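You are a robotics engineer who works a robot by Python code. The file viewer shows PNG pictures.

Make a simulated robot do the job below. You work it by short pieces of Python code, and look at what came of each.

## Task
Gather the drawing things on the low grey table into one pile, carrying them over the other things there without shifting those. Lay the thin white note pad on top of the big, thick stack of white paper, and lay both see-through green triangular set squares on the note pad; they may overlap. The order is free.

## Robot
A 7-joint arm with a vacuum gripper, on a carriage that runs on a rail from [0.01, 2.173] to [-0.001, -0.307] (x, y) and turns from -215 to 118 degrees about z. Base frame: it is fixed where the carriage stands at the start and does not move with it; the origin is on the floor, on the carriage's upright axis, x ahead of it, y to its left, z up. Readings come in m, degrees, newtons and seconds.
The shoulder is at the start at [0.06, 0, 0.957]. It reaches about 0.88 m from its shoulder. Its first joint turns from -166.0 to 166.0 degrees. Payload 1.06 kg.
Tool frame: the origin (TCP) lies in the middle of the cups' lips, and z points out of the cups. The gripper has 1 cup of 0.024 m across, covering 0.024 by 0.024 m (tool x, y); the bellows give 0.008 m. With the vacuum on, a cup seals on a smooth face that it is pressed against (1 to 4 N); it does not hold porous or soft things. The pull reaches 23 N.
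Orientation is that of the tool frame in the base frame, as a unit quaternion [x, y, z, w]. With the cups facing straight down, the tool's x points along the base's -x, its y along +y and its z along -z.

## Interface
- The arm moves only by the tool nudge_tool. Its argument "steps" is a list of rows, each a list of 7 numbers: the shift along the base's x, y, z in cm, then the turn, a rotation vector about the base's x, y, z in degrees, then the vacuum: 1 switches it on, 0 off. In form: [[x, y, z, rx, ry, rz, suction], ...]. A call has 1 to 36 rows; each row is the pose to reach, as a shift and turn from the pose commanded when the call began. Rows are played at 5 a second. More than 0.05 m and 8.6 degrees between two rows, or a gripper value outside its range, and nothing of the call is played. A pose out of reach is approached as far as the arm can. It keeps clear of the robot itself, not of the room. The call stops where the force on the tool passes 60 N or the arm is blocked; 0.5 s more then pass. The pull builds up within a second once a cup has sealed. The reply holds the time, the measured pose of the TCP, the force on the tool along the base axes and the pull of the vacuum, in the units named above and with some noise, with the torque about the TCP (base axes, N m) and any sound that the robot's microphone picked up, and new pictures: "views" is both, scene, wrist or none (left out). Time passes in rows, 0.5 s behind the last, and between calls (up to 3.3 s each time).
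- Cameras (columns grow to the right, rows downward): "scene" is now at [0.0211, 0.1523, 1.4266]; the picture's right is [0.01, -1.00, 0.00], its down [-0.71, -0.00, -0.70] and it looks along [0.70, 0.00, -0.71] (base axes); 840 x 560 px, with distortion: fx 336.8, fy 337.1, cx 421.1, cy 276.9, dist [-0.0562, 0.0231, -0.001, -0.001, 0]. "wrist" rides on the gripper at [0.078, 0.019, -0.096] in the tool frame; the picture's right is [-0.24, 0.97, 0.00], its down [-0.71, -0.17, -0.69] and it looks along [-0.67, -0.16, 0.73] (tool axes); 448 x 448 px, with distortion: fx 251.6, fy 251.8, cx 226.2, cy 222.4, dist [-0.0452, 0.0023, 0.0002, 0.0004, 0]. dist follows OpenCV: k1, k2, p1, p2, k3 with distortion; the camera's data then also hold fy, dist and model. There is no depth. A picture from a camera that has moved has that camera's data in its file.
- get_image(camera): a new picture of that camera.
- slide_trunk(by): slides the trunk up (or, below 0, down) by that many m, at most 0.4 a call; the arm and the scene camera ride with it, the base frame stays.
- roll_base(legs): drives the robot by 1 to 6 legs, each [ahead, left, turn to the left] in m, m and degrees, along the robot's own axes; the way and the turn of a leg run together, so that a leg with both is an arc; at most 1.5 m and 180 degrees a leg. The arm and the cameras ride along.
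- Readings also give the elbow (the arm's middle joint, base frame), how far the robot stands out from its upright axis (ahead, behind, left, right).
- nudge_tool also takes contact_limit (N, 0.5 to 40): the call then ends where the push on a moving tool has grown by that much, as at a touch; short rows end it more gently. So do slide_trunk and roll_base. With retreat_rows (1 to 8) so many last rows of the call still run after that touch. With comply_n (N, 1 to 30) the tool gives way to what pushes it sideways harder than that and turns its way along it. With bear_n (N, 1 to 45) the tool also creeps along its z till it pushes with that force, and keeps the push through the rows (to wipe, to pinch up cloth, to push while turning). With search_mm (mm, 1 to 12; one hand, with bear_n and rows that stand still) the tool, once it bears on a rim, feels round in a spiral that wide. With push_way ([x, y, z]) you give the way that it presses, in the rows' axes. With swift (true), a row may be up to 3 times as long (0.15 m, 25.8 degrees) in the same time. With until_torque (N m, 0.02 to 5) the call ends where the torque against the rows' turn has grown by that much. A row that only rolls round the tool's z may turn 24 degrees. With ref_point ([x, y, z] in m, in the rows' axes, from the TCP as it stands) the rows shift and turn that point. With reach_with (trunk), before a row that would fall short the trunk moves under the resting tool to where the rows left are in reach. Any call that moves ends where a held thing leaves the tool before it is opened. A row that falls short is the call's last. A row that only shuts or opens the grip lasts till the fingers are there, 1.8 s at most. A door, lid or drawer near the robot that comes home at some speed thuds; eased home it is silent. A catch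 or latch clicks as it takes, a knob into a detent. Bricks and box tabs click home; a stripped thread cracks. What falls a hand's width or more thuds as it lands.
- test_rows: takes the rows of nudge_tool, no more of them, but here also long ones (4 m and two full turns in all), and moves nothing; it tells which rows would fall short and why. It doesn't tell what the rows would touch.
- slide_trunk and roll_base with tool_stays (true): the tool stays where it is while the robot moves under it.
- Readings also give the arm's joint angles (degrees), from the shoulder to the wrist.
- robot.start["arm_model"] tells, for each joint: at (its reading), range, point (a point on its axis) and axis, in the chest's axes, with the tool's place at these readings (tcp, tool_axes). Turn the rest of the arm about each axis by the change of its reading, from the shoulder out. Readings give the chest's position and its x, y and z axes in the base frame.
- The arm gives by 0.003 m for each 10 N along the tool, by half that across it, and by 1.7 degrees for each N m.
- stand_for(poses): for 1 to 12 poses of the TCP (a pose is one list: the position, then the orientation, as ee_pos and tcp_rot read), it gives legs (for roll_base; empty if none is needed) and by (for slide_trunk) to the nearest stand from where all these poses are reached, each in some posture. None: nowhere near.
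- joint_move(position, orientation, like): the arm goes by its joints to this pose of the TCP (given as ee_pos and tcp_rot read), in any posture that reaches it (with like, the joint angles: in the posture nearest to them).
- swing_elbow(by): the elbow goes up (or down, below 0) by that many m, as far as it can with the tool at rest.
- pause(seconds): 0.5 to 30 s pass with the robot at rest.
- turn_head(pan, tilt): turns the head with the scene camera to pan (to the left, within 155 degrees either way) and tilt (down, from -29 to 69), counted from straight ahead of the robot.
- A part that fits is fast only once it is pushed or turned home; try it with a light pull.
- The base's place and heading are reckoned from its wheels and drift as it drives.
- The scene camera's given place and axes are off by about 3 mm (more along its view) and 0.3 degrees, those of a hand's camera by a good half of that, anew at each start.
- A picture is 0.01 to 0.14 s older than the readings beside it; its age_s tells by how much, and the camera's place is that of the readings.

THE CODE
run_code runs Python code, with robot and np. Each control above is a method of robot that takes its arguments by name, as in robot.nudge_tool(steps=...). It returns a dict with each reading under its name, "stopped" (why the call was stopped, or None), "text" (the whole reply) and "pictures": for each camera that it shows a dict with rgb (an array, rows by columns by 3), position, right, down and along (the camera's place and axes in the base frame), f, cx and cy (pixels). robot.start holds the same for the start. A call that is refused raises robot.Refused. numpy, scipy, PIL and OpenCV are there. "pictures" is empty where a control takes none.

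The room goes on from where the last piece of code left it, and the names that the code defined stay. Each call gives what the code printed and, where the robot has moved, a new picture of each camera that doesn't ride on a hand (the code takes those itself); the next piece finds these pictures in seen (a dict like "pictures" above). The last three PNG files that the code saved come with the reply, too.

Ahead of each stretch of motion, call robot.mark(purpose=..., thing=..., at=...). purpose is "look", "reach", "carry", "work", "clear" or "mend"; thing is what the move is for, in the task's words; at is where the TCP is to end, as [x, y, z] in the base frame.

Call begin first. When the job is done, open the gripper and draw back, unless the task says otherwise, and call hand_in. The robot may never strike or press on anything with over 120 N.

Request:
begin()

```text
The code runs in /workdir/runs/start0.
time_s: 0.0
ee_pos: [0.4192, -0.1652, 1.0344]
tcp_rot: [0.0, 1.0, 0.0, 0.0]
contact_force: [0.4, -0.3, -0.7]
wrist_torque: [-0.01, 0.02, 0.0]
pull: 0.1
joint angles: [3.9, 2.3, -21.6, 102.7, 0.9, 75.2, -25.7]
elbow: [0.1068, -0.0197, 1.2877]
trunk travel left (down, up): [-0.364, 0.226]
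robot x, y, heading: [0.0022, 0.002, -0.0]
stands out: [0.469, 0.223, 2.383, 0.518]
chest position: [-0.0005, 0.0004, 0.9563]
chest axes: [[1.0, 0.0, 0.0], [0.0, 1.0, 0.0], [0.0, 0.0, 1.0]]
head pan, tilt: [0.3, 45.2]
at 0 s; pictures: scene
```

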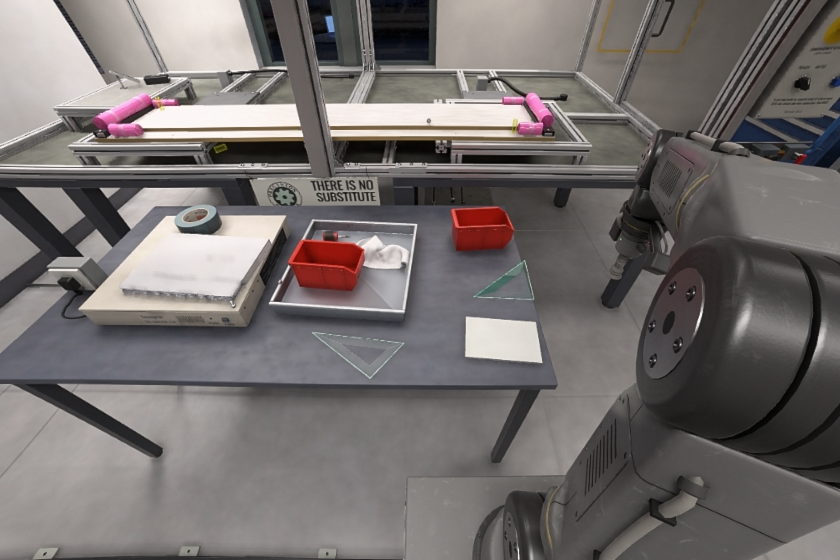

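```python
import numpy as np, cv2
from PIL import Image
s=robot.start
for k,v in s.items():
    if k!='pictures': print(k,':',v)
p=s['pictures']
for k,v in p.items():
    print(k,{a:b for a,b in v.items() if a!='rgb'})
im=p['scene']['rgb']
Image.fromarray(im[180:420,0:300]).resize((1500,1200),Image.BICUBIC).save('a.png')
Image.fromarray(im[180:420,270:570]).resize((1500,1200),Image.BICUBIC).save('b.png')
w=robot.get_image(camera='wrist')
print(w['text'])
Image.fromarray(w['pictures']['wrist']['rgb']).resize((896,896),Image.BICUBIC).save('c.png')
```

```text
stopped : None
text : time_s: 0.0
ee_pos: [0.4192, -0.1652, 1.0344]
tcp_rot: [0.0, 1.0, 0.0, 0.0]
contact_force: [0.4, -0.3, -0.7]
wrist_torque: [-0.01, 0.02, 0.0]
pull: 0.1
joint angles: [3.9, 2.3, -21.6, 102.7, 0.9, 75.2, -25.7]
elbow: [0.1068, -0.0197, 1.2877]
trunk travel left (down, up): [-0.364, 0.226]
robot x, y, heading: [0.0022, 0.002, -0.0]
stands out: [0.469, 0.223, 2.383, 0.518]
chest position: [-0.0005, 0.0004, 0.9563]
chest axes: [[1.0, 0.0, 0.0], [0.0, 1.0, 0.0], [0.0, 0.0, 1.0]]
head pan, tilt: [0.3, 45.2]
time_s : 0.0
ee_pos : [0.4192, -0.1652, 1.0344]
tcp_rot : [0.0, 1.0, 0.0, 0.0]
contact_force : [0.4, -0.3, -0.7]
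wrist_torque : [-0.01, 0.02, 0.0]
pull : 0.1
joint angles : [3.9, 2.3, -21.6, 102.7, 0.9, 75.2, -25.7]
elbow : [0.1068, -0.0197, 1.2877]
trunk travel left (down, up) : [-0.364, 0.226]
robot x, y, heading : [0.0022, 0.002, -0.0]
stands out : [0.469, 0.223, 2.383, 0.518]
chest position : [-0.0005, 0.0004, 0.9563]
chest axes : [[1.0, 0.0, 0.0], [0.0, 1.0, 0.0], [0.0, 0.0, 1.0]]
head pan, tilt : [0.3, 45.2]
arm_model : {'at': [3.89, 2.31, -21.62, 102.69, 0.89, 75.16, -25.72], 'range': [[-164.0, 164.0], [-84.0, 118.0], [-147.0, 147.0], [2.0, 147.0], [-164.0, 164.0], [-115.0, 115.0], [-172.0, 172.0]], 'point': [[0.06, 0.0, -0.1637], [0.06, 0.0, 0.0], [0.064, -0.0003, 0.0993], [0.1067, -0.0168, 0.3297], [0.2123, -0.0671, 0.337], [0.4182, -0.1662, 0.2765], [0.4182, -0.1662, 0.2065]], 'axis': [[0.0, 0.0, -1.0], [0.0678, 0.9977, 0.0], [0.0401, -0.0027, 0.9992], [0.4303, 0.9026, -0.0148], [0.8709, -0.4194, -0.256], [0.4339, 0.901, 0.0002], [0.0001, 0.0001, -1.0]], 'slides': [False, False, False, False, False, False, False], 'tcp': [0.4182, -0.1662, 0.0785], 'tool_axes': [[-1.0, 0.0, -0.0001], [0.0, 1.0, 0.0001], [0.0001, 0.0001, -1.0]]}
scene {'position': array([0.0211, 0.1523, 1.4266]), 'right': array([ 0.0055, -1.    ,  0.    ]), 'down': array([-0.7095, -0.0039, -0.7046]), 'along': array([ 0.7046,  0.0039, -0.7096]), 'f': 336.8, 'cx': 421.1, 'cy': 276.9, 'fy': 337.1, 'dist': array([-0.0562,  0.0231, -0.001 , -0.001 ,  0.    ]), 'model': 'radial', 'age_s': 0.023}
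wrist {'position': array([ 0.3392, -0.1483,  1.1305]), 'right': array([2.342e-01, 9.722e-01, 8.000e-04]), 'down': array([ 0.7091, -0.1713,  0.6839]), 'along': array([ 0.6651, -0.1597, -0.7296]), 'f': 251.6, 'cx': 226.2, 'cy': 222.4, 'fy': 251.8, 'dist': array([-0.0452,  0.0023,  0.0002,  0.0004,  0.    ]), 'model': 'radial', 'age_s': 0.035}
taken
at 0 s; pictures: a.png, b.png, c.png
```

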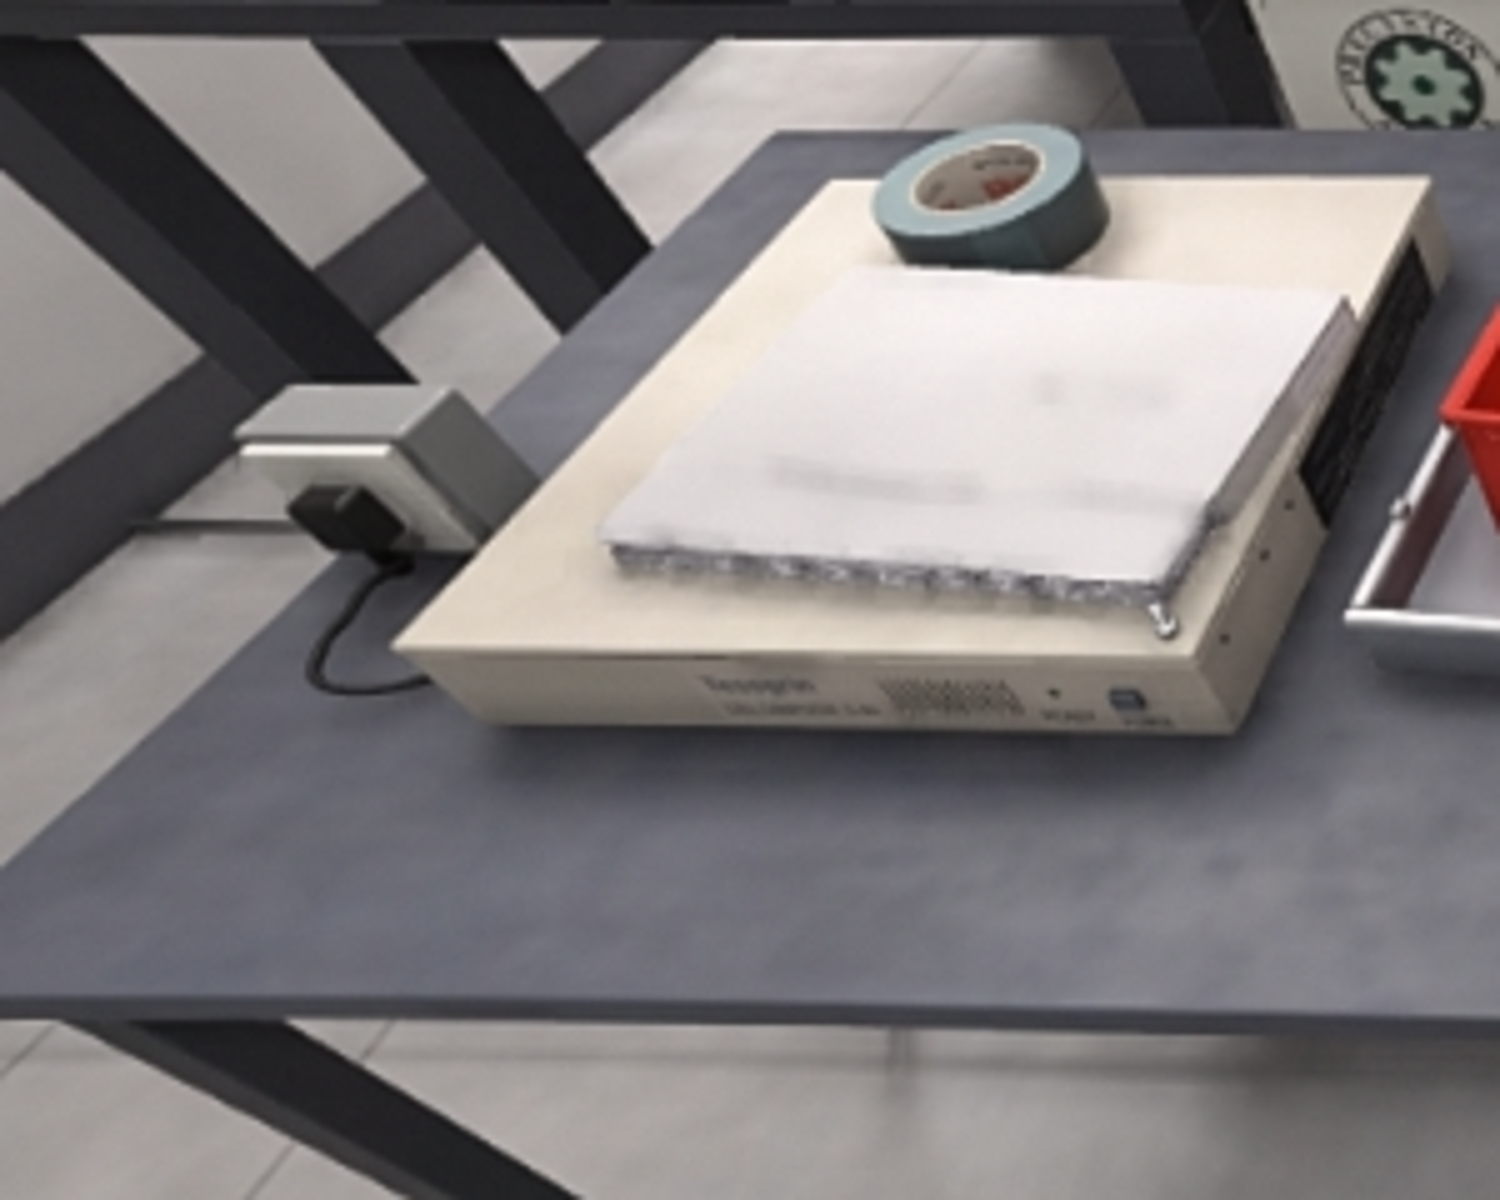

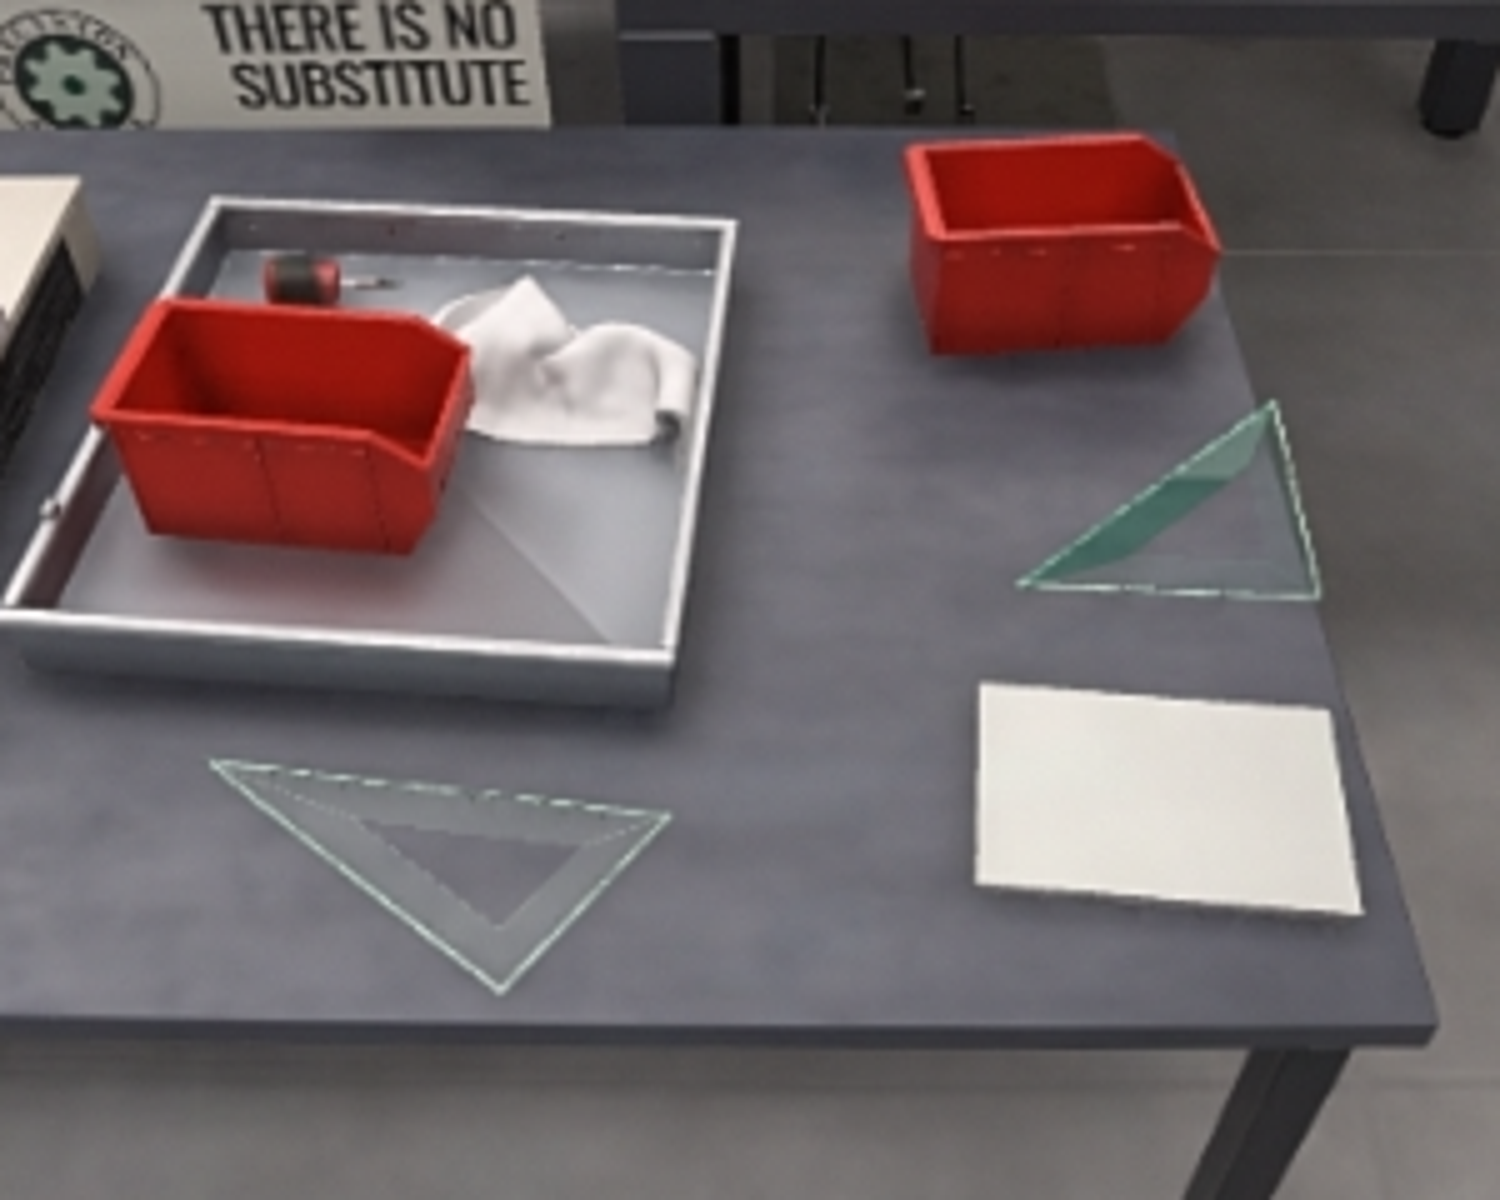

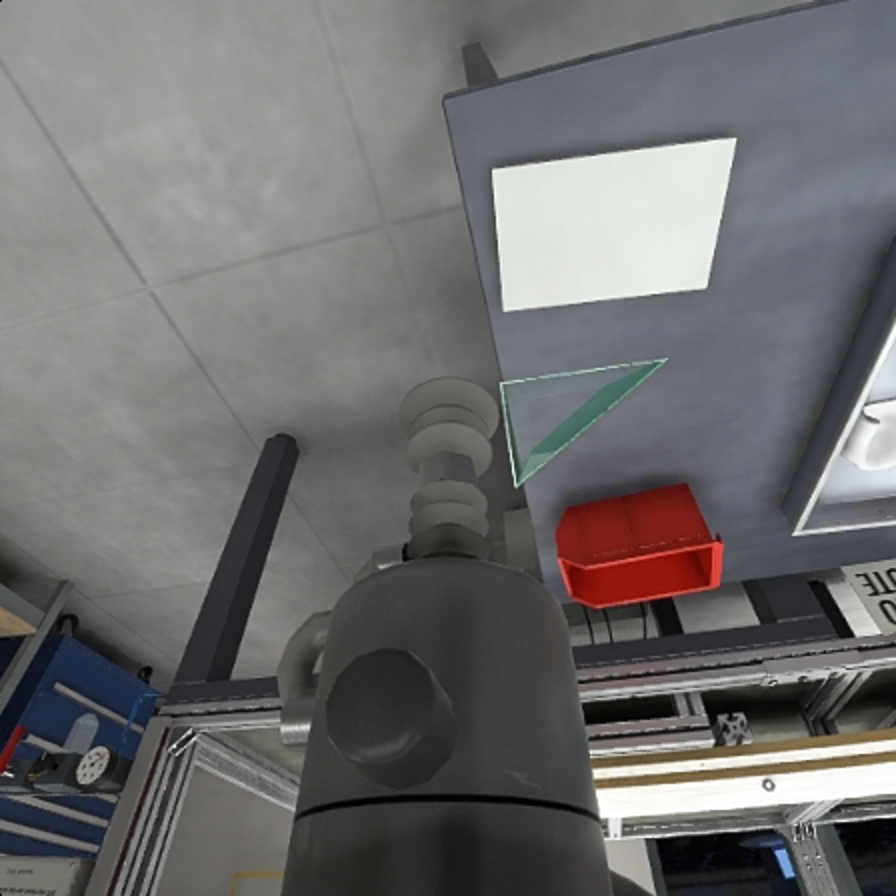

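```python
def K(c): return np.array([[c['f'],0,c['cx']],[0,c.get('fy',c['f']),c['cy']],[0,0,1.]])
def Rm(c):
    R=np.array([c['right'],c['down'],c['along']],float)
    u,_,vt=np.linalg.svd(R); return u@vt
def ray(c,uv):
    n=cv2.undistortPointsIter(np.array([[uv]],float),K(c),np.array(c['dist'],float),None,None,(3,100,1e-10))[0,0]
    d=Rm(c).T@np.array([n[0],n[1],1.]); return np.array(c['position'],float),d/np.linalg.norm(d)
def onz(c,uv,z):
    o,d=ray(c,uv); return o+d*(z-o[2])/d[2]
def proj(c,P):
    P=np.atleast_2d(np.array(P,float)); q=(P-np.array(c['position']))@Rm(c).T
    return cv2.projectPoints(q,np.zeros(3),np.zeros(3),K(c),np.array(c['dist'],float))[0][:,0]
def tri(obs):
    A=np.zeros((3,3));b=np.zeros(3);rs=[]
    for c,uv in obs:
        o,d=ray(c,uv);M=np.eye(3)-np.outer(d,d);A+=M;b+=M@o;rs.append((o,M))
    P=np.linalg.solve(A,b);return P,[round(float(np.linalg.norm(M@(P-o))),4) for o,M in rs]
def crop(c,x0,y0,x1,y1,k,name,gain=None):
    a=c['rgb'][y0:y1,x0:x1]
    if gain:
        a=a.astype(float); lo,hi=gain; a=np.clip((a-lo)/(hi-lo)*255,0,255).astype(np.uint8)
    Image.fromarray(a).resize(((x1-x0)*k,(y1-y0)*k),Image.BICUBIC).save(name)
def ortho(c,z,x0,x1,y0,y1,res=0.0005,grid=0.02,name=None,gain=None):
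    # top view: up = +x, left = +y
    xs=np.arange(x1,x0,-res);ys=np.arange(y1,y0,-res)
    X,Y=np.meshgrid(xs,ys,indexing='ij')
    uv=proj(c,np.c_[X.ravel(),Y.ravel(),np.full(X.size,z)]).reshape(X.shape+(2,)).astype(np.float32)
    o=cv2.remap(np.ascontiguousarray(c['rgb']),uv[...,0],uv[...,1],cv2.INTER_CUBIC)
    if gain:
        lo,hi=gain;o=np.clip((o.astype(float)-lo)/(hi-lo)*255,0,255).astype(np.uint8)
    if grid:
        for x in np.arange(np.ceil(x0/grid)*grid,x1,grid):
            r=int(round((x1-x)/res));cv2.putText(o,'%.2f'%x,(2,r+4),0,0.45,(255,255,0),1)
            for y in np.arange(np.ceil(y0/grid)*grid,y1,grid):
                cc=int(round((y1-y)/res));cv2.circle(o,(cc,r),1,(255,200,0),-1)
        for y in np.arange(np.ceil(y0/grid)*grid,y1,grid):
            cc=int(round((y1-y)/res));cv2.putText(o,'%.2f'%y,(cc-16,12),0,0.4,(255,255,0),1)
    if name: Image.fromarray(o).save(name)
    return o
np.set_printoptions(precision=4,suppress=True)
S0=robot.start['pictures']['scene'];W0=w['pictures']['wrist']
def sb(x,y): return (270+(x+.5)/5-.5,180+(y+.5)/5-.5)
def sa(x,y): return ((x+.5)/5-.5,180+(y+.5)/5-.5)
def wc(x,y): return ((x+.5)/2-.5,(y+.5)/2-.5)
pairs={'pad nl':((976,883),(737,138)),'pad nr':((1363,913),(492,169)),'pad fr':((1329,711),(504,311)),'pad fl':((981,683),(707,288)),
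'T1 l':((1016,584),(668,359)),'T1 r':((1319,598),(501,383)),'T1 f':((1275,400),(517,488)),'table nr':((1438,1025),(444,100)),'bin':((932,353),(686,483)),'tray fr':((737,221),(795,535))}
for k,(a,b) in pairs.items(): print(k,*tri([(S0,sb(*a)),(W0,wc(*b))]))
```

```text
pad nl [0.4724 0.0457 0.6924] [0.0007, 0.0007]
pad nr [ 0.4518 -0.1437  0.6965] [0.0003, 0.0003]
pad fr [ 0.5764 -0.1554  0.6962] [0.0003, 0.0003]
pad fl [0.5966 0.0326 0.695 ] [0.0004, 0.0004]
T1 l [0.6775 0.0039 0.6849] [0.0001, 0.0001]
T1 r [ 0.6667 -0.1731  0.6856] [0.0001, 0.0001]
T1 f [ 0.8332 -0.1812  0.6909] [0.0002, 0.0002]
table nr [ 0.399  -0.1701  0.6837] [0.0009, 0.0009]
bin [0.8889 0.0388 0.6811] [0.0003, 0.0003]
tray fr [0.9702 0.1716 0.7314] [0.0004, 0.0004]
at 0 s; pictures: none, as the robot has not moved
```

```python
def avg(cam,n=8):
    ps=[robot.get_image(camera=cam)['pictures'][cam] for _ in range(n)]
    c=dict(ps[-1]);c['rgb']=np.mean([p['rgb'] for p in ps],0).round().astype(np.uint8)
    for k in('position','right','down','along'): c[k]=np.mean([p[k] for p in ps],0)
    return c
S0=avg('scene');W0=avg('wrist')
a=ortho(S0,0.687,0.63,0.87,-0.22,0.04,res=0.0004,gain=(40,200));b=ortho(W0,0.687,0.63,0.87,-0.22,0.04,res=0.0004,gain=(40,200))
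Image.fromarray(np.hstack([a,b])).save('a.png')
ortho(S0,0.687,0.38,0.62,0.15,0.49,res=0.0003,name='b.png',gain=(60,180))
ortho(S0,0.78,0.4,1.1,0.35,1.1,res=0.0007,grid=0.05,name='c.png')
print(robot.get_image(camera='scene')['text'])
```

```text
taken
at 0 s; pictures: a.png, b.png, c.png
```

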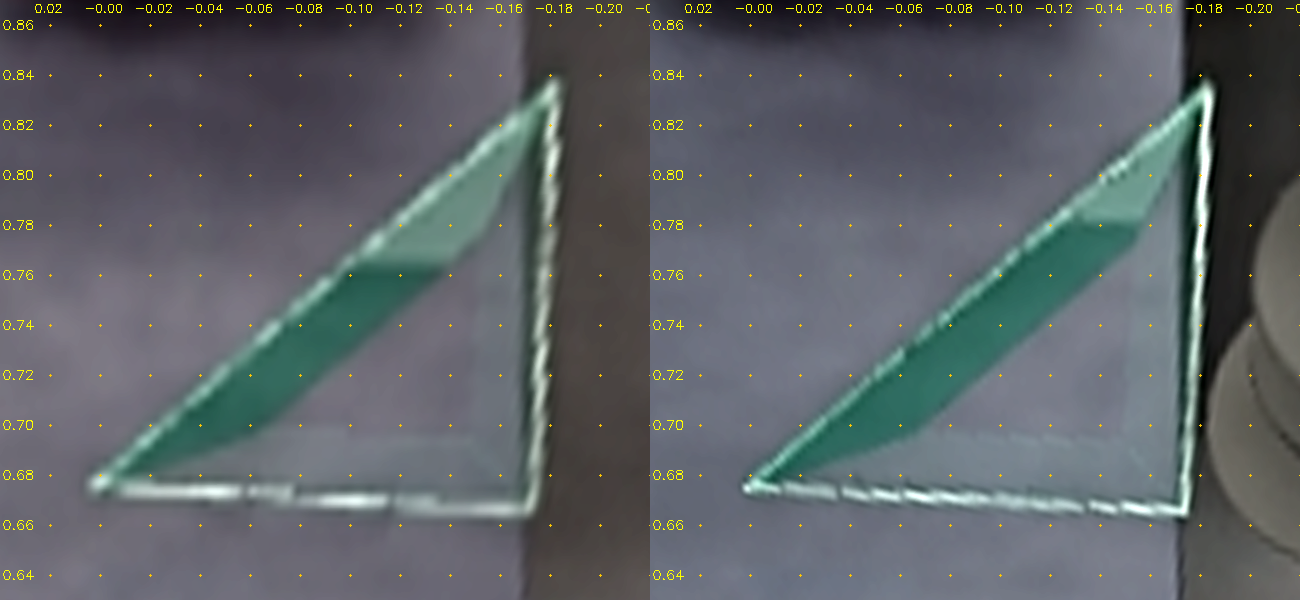

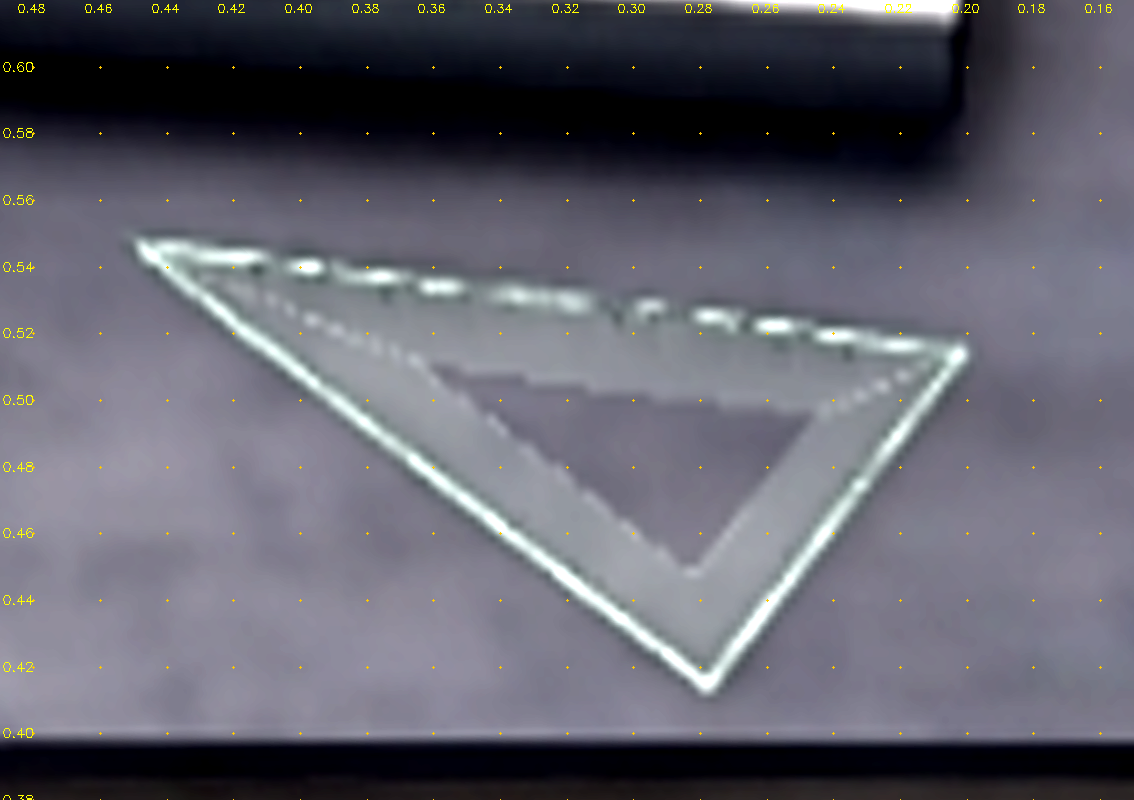

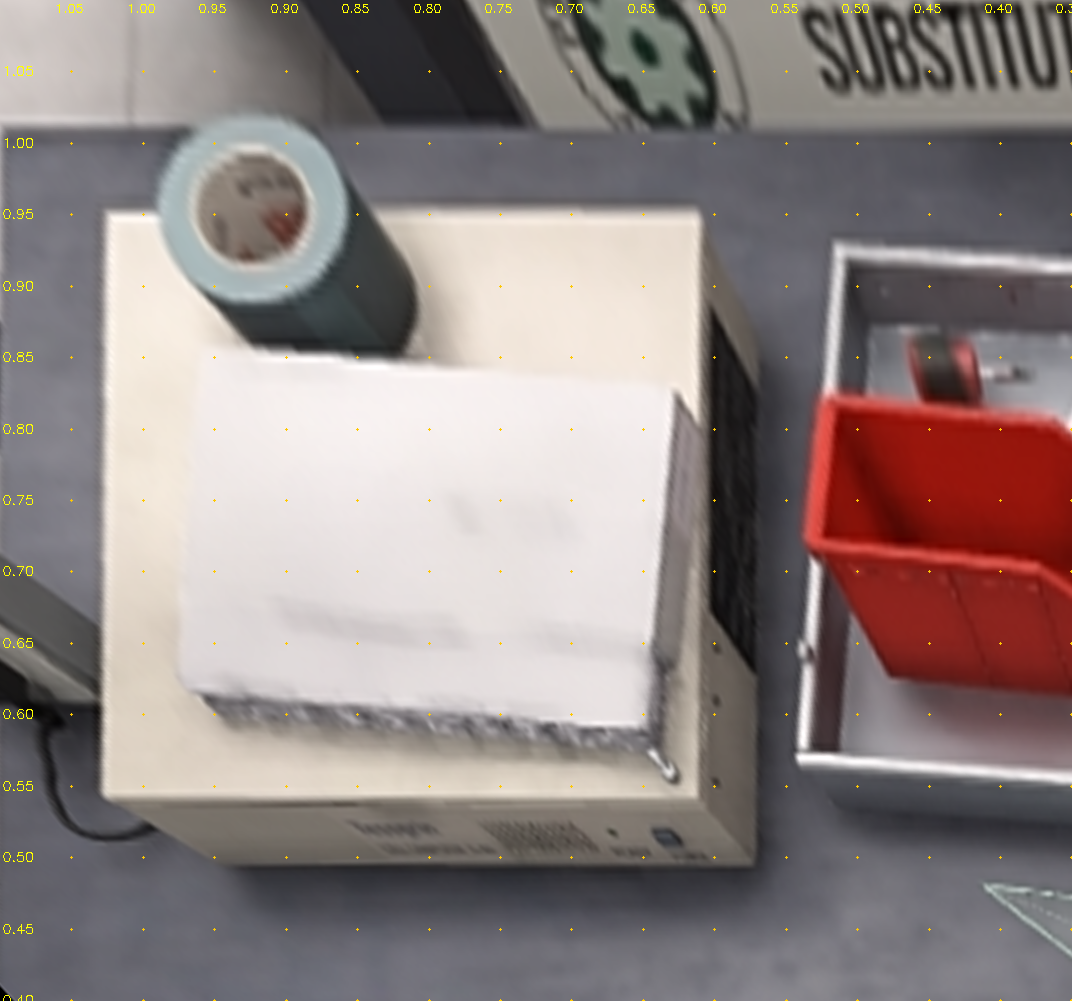

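```python
from scipy.spatial.transform import Rotation as Rot
from scipy.interpolate import BSpline
def path_rows(p0,ctrl,yaw=0.,vac=0,vmax=0.042,nmin=4,rv=None):
    P=np.array([p0]+list(ctrl),float);n=len(P);k=min(3,n-1)
    t=np.r_[np.zeros(k),np.linspace(0,1,n-k+1),np.ones(k)]
    C=BSpline(t,P,k)(np.linspace(0,1,600));s=np.r_[0,np.cumsum(np.linalg.norm(np.diff(C,axis=0),axis=1))]
    rv=np.array([0,0,yaw]) if rv is None else np.array(rv,float)
    N=int(max(nmin,np.ceil(1.5*s[-1]/vmax),np.ceil(1.5*np.linalg.norm(rv)/7.5)));N=min(N,36)
    u=np.arange(1,N+1)/N;e=3*u**2-2*u**3
    Q=np.c_[[np.interp(e*s[-1],s,C[:,i]) for i in range(3)]].T
    return [[*map(float,(q-P[0])*100),*map(float,rv*a),vac] for q,a in zip(Q,e)]
DOWN=[0,1,0,0]
for x in(0.68,0.70,0.72):
    print(x,robot.stand_for(poses=[[x,0.80,0.785]+DOWN,[x,0.80,0.84]+DOWN])['text'])
p0=np.array(robot.start['ee_pos']);PAD=np.array([0.521,-0.055,0.695])
rows=path_rows(p0,[[PAD[0],PAD[1],0.87],[PAD[0],PAD[1],0.715]])
print(len(rows),robot.test_rows(steps=rows)['text'])
for x in (0.69,0.70,0.71,0.72,0.73):
    print(x,robot.test_rows(steps=[[*((np.array([x,0,z])-p0)*100),0,0,0,0] for z in(0.85,0.785)])['text'])
```

```text
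0.68 legs: [[0.0036, 0.7518, 0.0]]
by: 0.0
0.7 legs: [[0.0036, 0.7518, 0.0]]
by: 0.0
0.72 legs: None
by: None
13 every row is in reach
0.69 every row is in reach
0.7 every row is in reach
0.71 every row is in reach
0.72 every row is in reach
0.73 every row is in reach
at 0 s; pictures: scene
```

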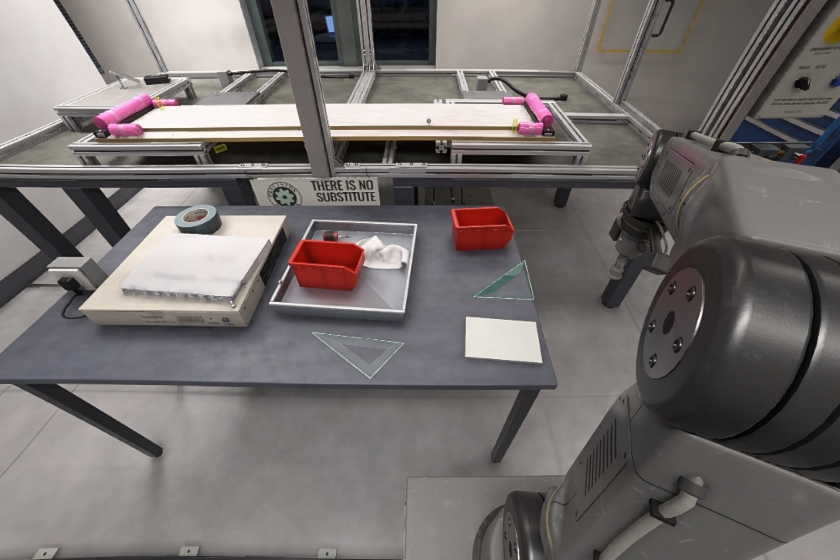

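```python
robot.mark(purpose='reach',thing='thin white note pad',at=[float(v) for v in PAD])
r=robot.nudge_tool(steps=rows,views='wrist');print(r['text'])
cmd=np.array([PAD[0],PAD[1],0.715])
W1=avg('wrist',4)
Image.fromarray(W1['rgb']).resize((896,896),Image.BICUBIC).save('c.png')
```

```text
time_s: 3.1
ee_pos: [0.5187, -0.0575, 0.7163]
tcp_rot: [0.0, 1.0, 0.0, 0.0]
contact_force: [0.1, 0.3, 0.8]
wrist_torque: [0.0, 0.0, 0.02]
pull: 0.0
joint angles: [-0.9, 40.7, -9.7, 106.8, 11.5, 33.4, -16.2]
elbow: [0.3052, -0.0047, 1.1863]
joints allow a turn about the tool's z of: [230.0, -210.0]
trunk travel left (down, up): [-0.364, 0.226]
robot x, y, heading: [0.0022, 0.002, -0.0]
stands out: [0.573, 0.223, 2.383, 0.518]
chest position: [-0.0005, 0.0004, 0.9563]
chest axes: [[1.0, 0.0, 0.0], [0.0, 1.0, 0.0], [0.0, 0.0, 1.0]]
head pan, tilt: [0.3, 45.2]
at 3 s; pictures: scene, c.png
```

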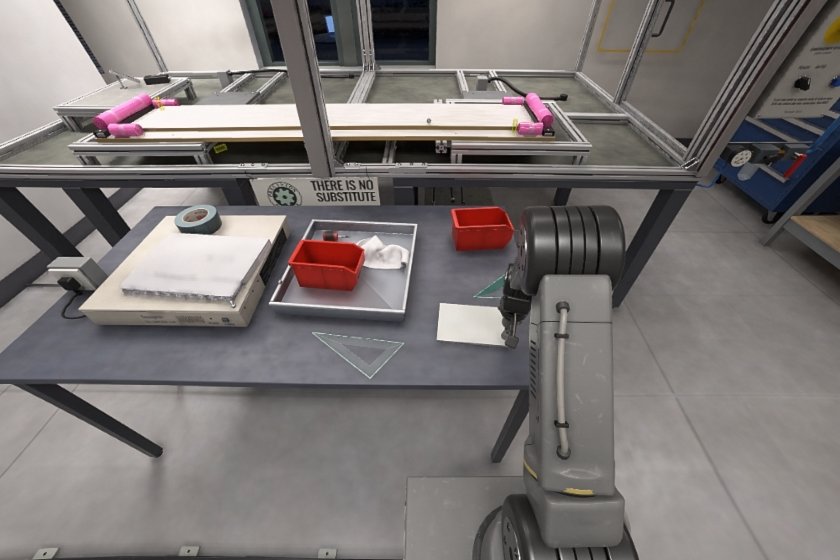

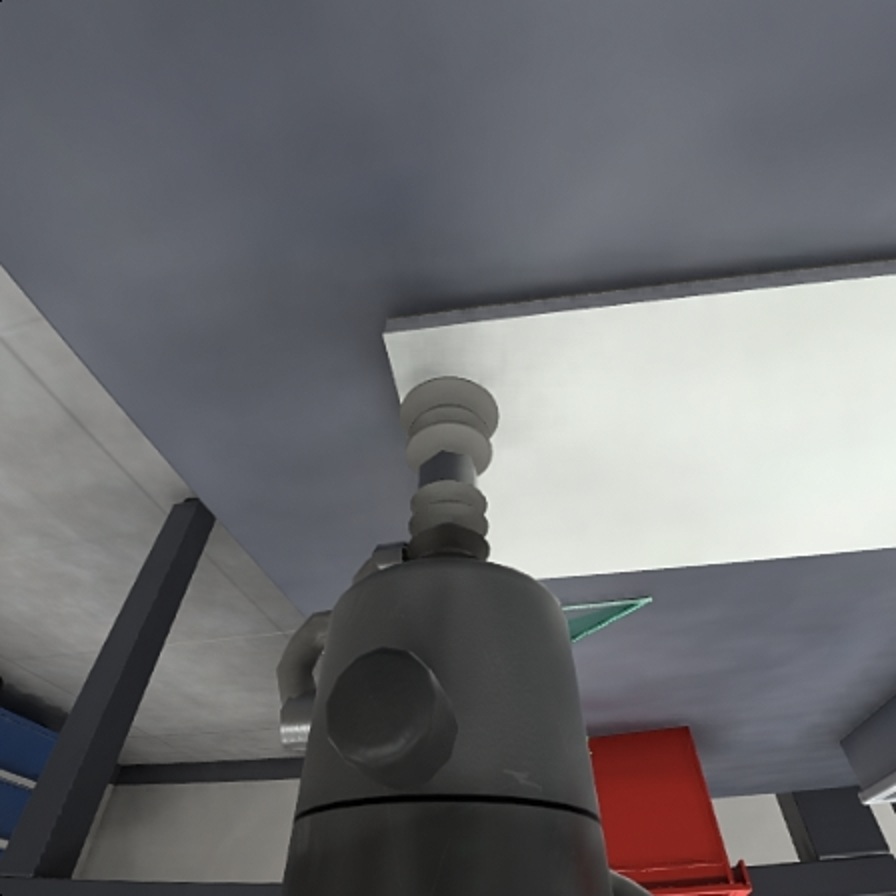

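```python
S1=avg('scene');W1=avg('wrist',4)
a=ortho(S1,0.694,0.42,0.72,-0.14,0.16,res=0.0005);b=ortho(W1,0.694,0.42,0.72,-0.14,0.16,res=0.0005)
Image.fromarray(np.hstack([a,b])).save('a.png')
d=np.abs(S1['rgb'].astype(int)-S0['rgb']).max(2);Image.fromarray(np.clip(d*4,0,255).astype(np.uint8)).save('b.png')
crop(S1,420,260,560,370,8,'c.png')
print(onz(W1,wc(384,334),0.694),onz(W1,wc(651,599),0.687))
```

```text
[ 0.5045 -0.0725  0.694 ] [0.6775 0.004  0.687 ]
at 3 s; pictures: a.png, b.png, c.png
```

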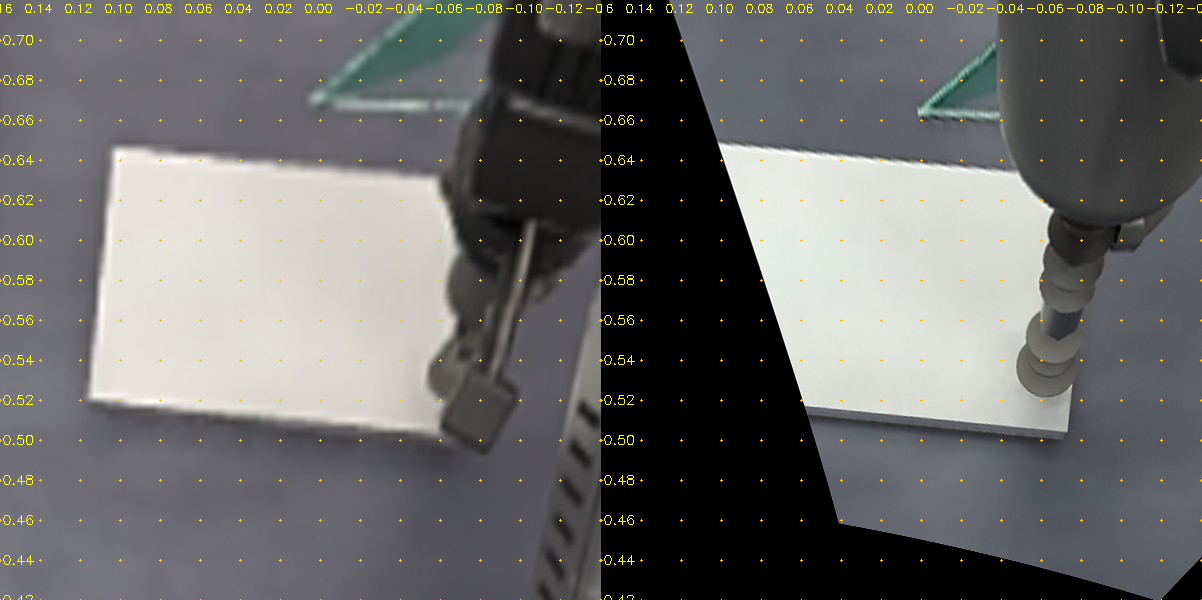

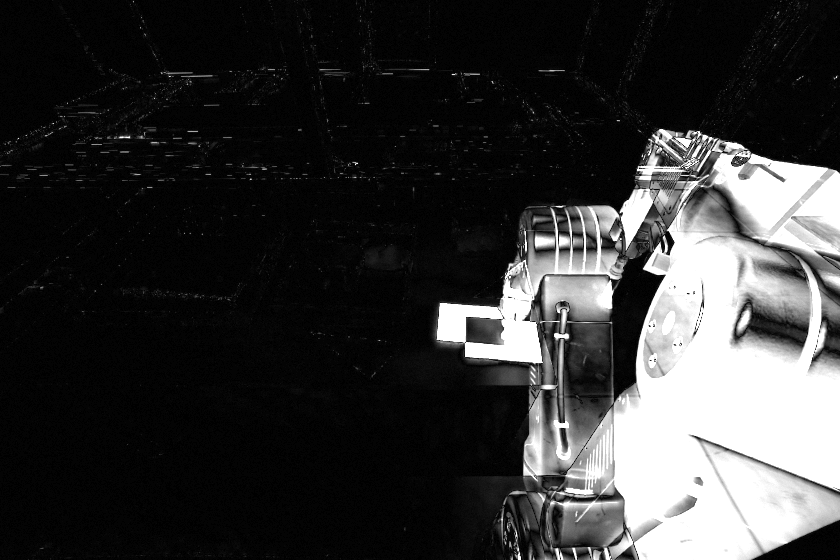

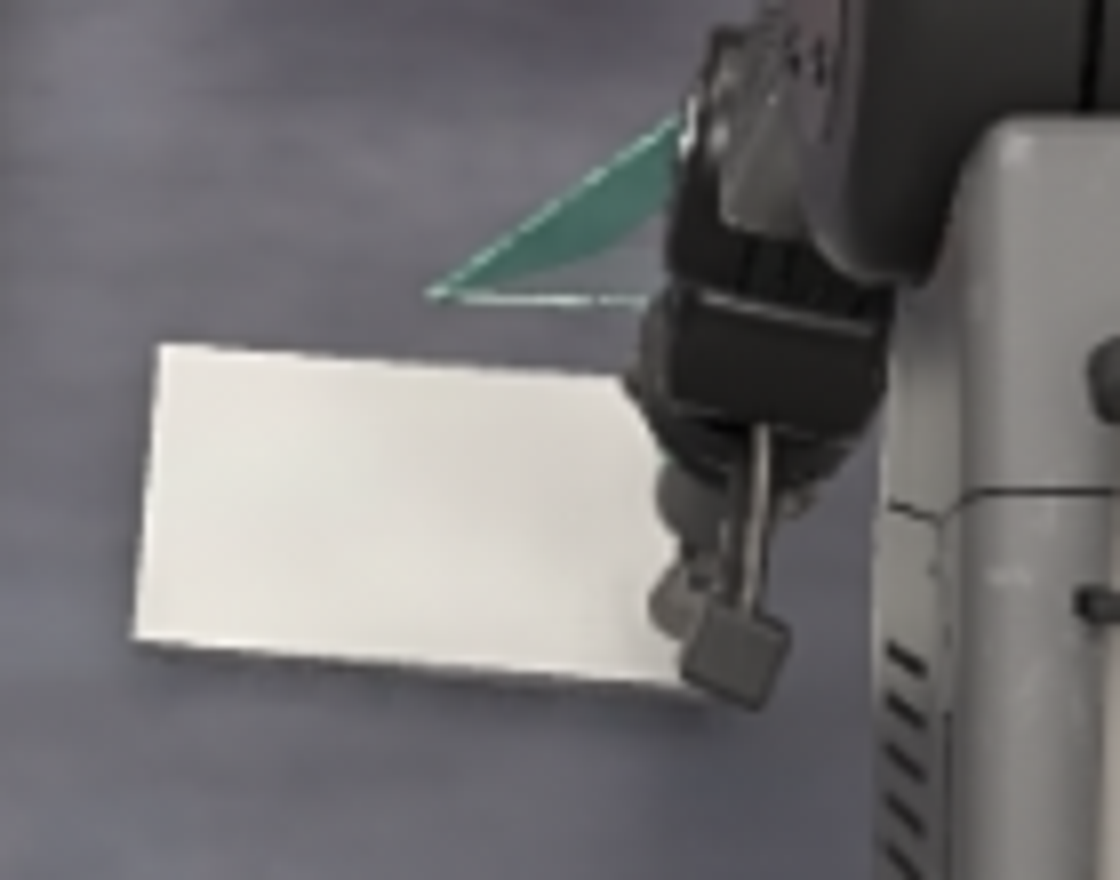

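```python
print(W0['position'],W1['position'],[robot.get_image(camera='wrist')['pictures']['wrist']['position'] for _ in range(3)])
cur=np.array([0.5193,-0.0563,0.716])
PAD=np.array([0.573,0.0157,0.694])
robot.mark(purpose='reach',thing='thin white note pad',at=[float(v) for v in PAD])
tgt=np.array([PAD[0],PAD[1],0.708])
rows=path_rows(cur,[[PAD[0]-0.01,PAD[1]-0.013,0.717],tgt],vmax=0.03)
r=robot.nudge_tool(steps=rows,views='both');print(r['text']);cur=tgt
W2=r['pictures']['wrist'];S2=r['pictures']['scene']
a=ortho(S2,0.694,0.42,0.72,-0.14,0.16,res=0.0005);b=ortho(W2,0.694,0.42,0.72,-0.14,0.16,res=0.0005)
Image.fromarray(np.hstack([a,b])).save('a.png')
```

```text
[ 0.3392 -0.1483  1.1305] [ 0.4405 -0.038   0.8126] [array([ 0.4405, -0.038 ,  0.8126]), array([ 0.4405, -0.038 ,  0.8126]), array([ 0.4405, -0.038 ,  0.8126])]
time_s: 4.6
ee_pos: [0.5737, 0.0159, 0.7062]
tcp_rot: [0.0, 1.0, 0.0, 0.0]
contact_force: [-0.4, 0.2, -0.5]
wrist_torque: [0.0, 0.01, 0.0]
pull: 0.0
joint angles: [-9.2, 47.8, -9.7, 94.2, 11.5, 39.0, -6.4]
elbow: [0.3281, 0.0384, 1.1527]
joints allow a turn about the tool's z of: [210.0, -210.0]
trunk travel left (down, up): [-0.364, 0.226]
robot x, y, heading: [0.0022, 0.002, -0.0]
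stands out: [0.623, 0.223, 2.383, 0.518]
chest position: [-0.0006, 0.0004, 0.9564]
chest axes: [[1.0, 0.0, 0.0001], [0.0, 1.0, 0.0], [-0.0001, 0.0, 1.0]]
head pan, tilt: [0.3, 45.2]
at 5 s; pictures: scene, a.png
```

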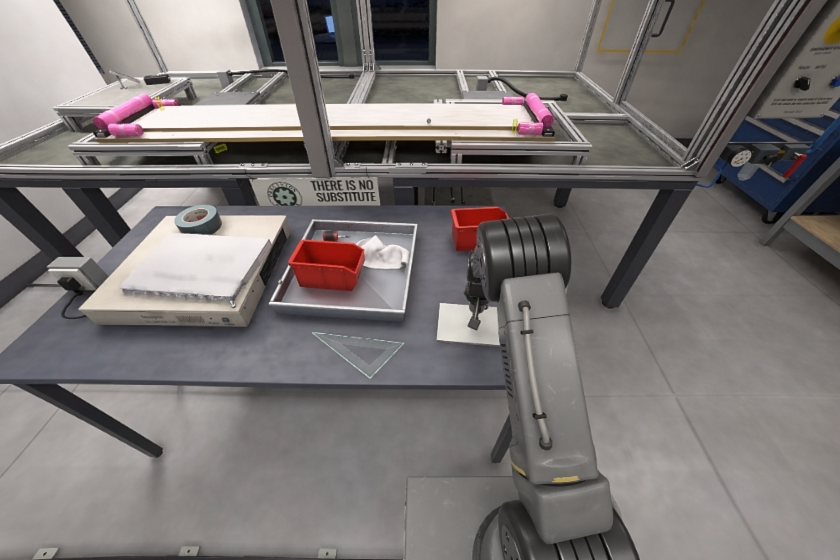

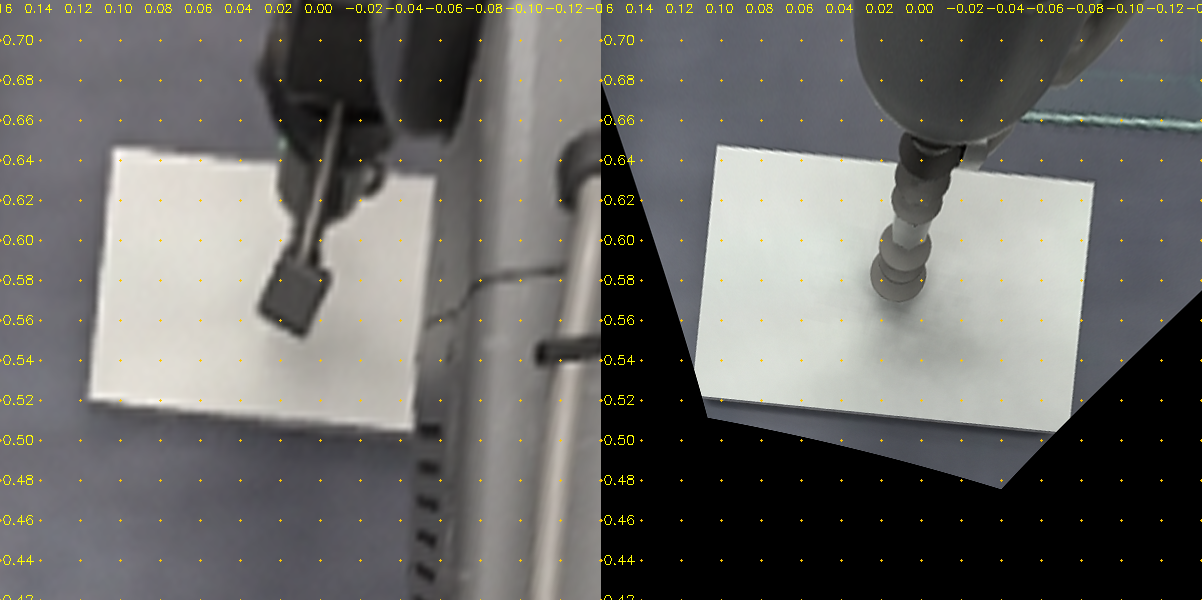

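```python
RW0=Rm(W2);OFFC=RW0@np.array([0.0785,-0.0182,-0.096])
def tcp(c=None):
    c=c or robot.get_image(camera='wrist')['pictures']['wrist']
    return np.array(c['position'])+Rm(c).T@OFFC
print(tcp())
rows=[[0,0,-0.3*i,0,0,0,1] for i in range(1,9)]
r=robot.nudge_tool(steps=rows,contact_limit=3.5,views='wrist');print(r['text']);print(tcp())
W3=r['pictures']['wrist'];Image.fromarray(W3['rgb']).resize((896,896),Image.BICUBIC).save('c.png')
```

```text
[0.5733 0.0161 0.7066]
time_s: 6.4
ee_pos: [0.5745, 0.0168, 0.6951]
tcp_rot: [0.0, 1.0, 0.0, 0.0]
contact_force: [0.4, 0.6, 0.3]
wrist_torque: [0.01, 0.02, 0.03]
pull: 22.9
joint angles: [-8.9, 49.4, -9.4, 93.7, 11.6, 37.9, -6.5]
elbow: [0.3313, 0.0341, 1.1442]
joints allow a turn about the tool's z of: [210.0, -210.0]
trunk travel left (down, up): [-0.364, 0.226]
robot x, y, heading: [0.0022, 0.002, -0.0]
stands out: [0.624, 0.223, 2.383, 0.518]
chest position: [-0.0005, 0.0004, 0.9563]
chest axes: [[1.0, 0.0, 0.0], [0.0, 1.0, 0.0], [0.0, 0.0, 1.0]]
head pan, tilt: [0.3, 45.2]
stopped in row 7: the force on the tool changed by as much as was asked; the commanded pose now lies on the row's line, as far along as the tool got
[0.5752 0.0164 0.6953]
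at 6 s; pictures: scene, c.png
```

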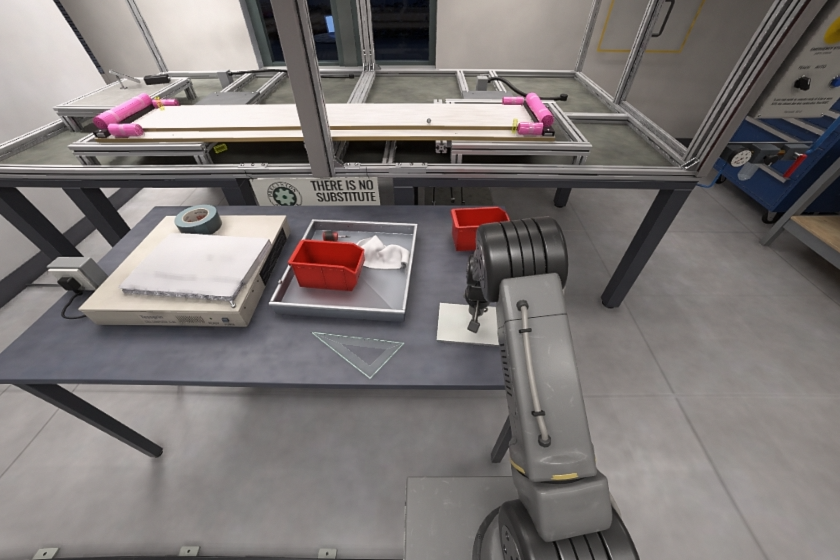

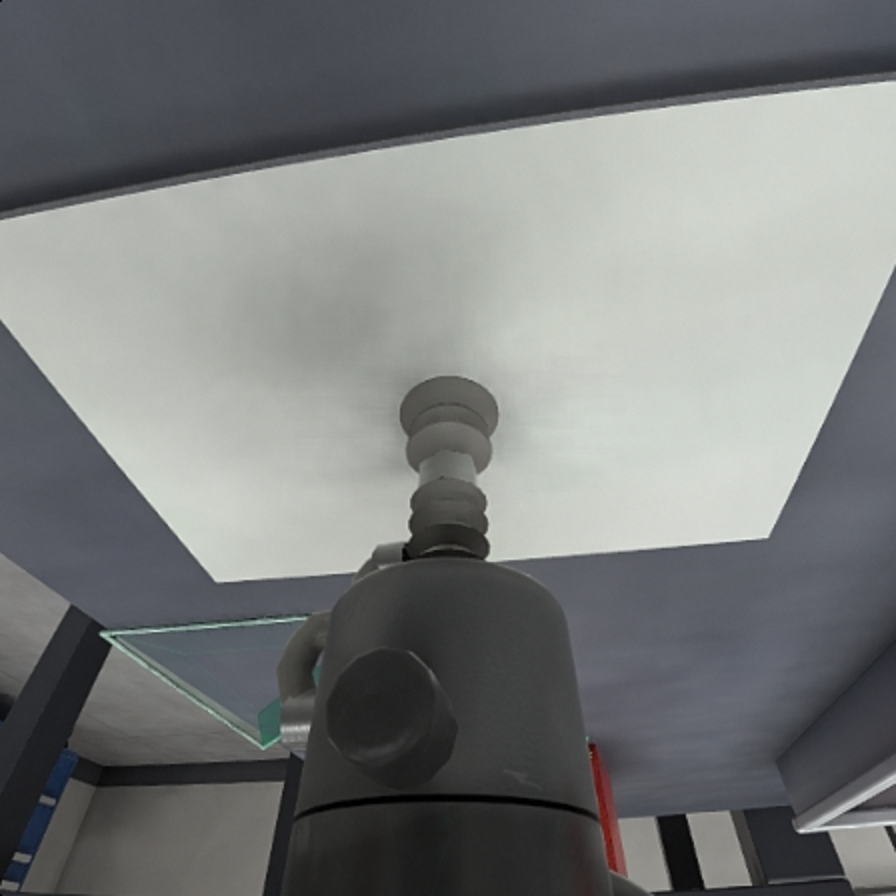

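```python
robot.mark(purpose='carry',thing='thin white note pad',at=[0.715,0.80,0.79])
cur=tcp()
rows=path_rows(cur,[[cur[0],cur[1],0.80],[0.61,cur[1],0.87],[0.69,cur[1],0.87]],vac=1,vmax=0.036)
r=robot.nudge_tool(steps=rows,views='wrist');print(r['text']);print(tcp())
W4=r['pictures']['wrist'];Image.fromarray(W4['rgb']).resize((896,896),Image.BICUBIC).save('c.png')
```

```text
time_s: 8.8
ee_pos: [0.6889, 0.0151, 0.8677]
tcp_rot: [0.0, 1.0, 0.0, 0.0]
contact_force: [1.2, 0.9, -2.1]
wrist_torque: [0.0, 0.03, 0.01]
pull: 23.4
joint angles: [-6.5, 52.8, -10.9, 54.2, 9.0, 73.7, -2.7]
elbow: [0.3441, 0.0229, 1.1248]
joints allow a turn about the tool's z of: [190.0, -180.0]
trunk travel left (down, up): [-0.364, 0.226]
robot x, y, heading: [0.0022, 0.002, -0.0]
stands out: [0.73, 0.223, 2.383, 0.518]
chest position: [-0.0005, 0.0004, 0.9564]
chest axes: [[1.0, 0.0, 0.0], [0.0, 1.0, 0.0], [0.0, 0.0, 1.0]]
head pan, tilt: [0.3, 45.2]
[0.6891 0.0158 0.8678]
at 9 s; pictures: scene, c.png
```

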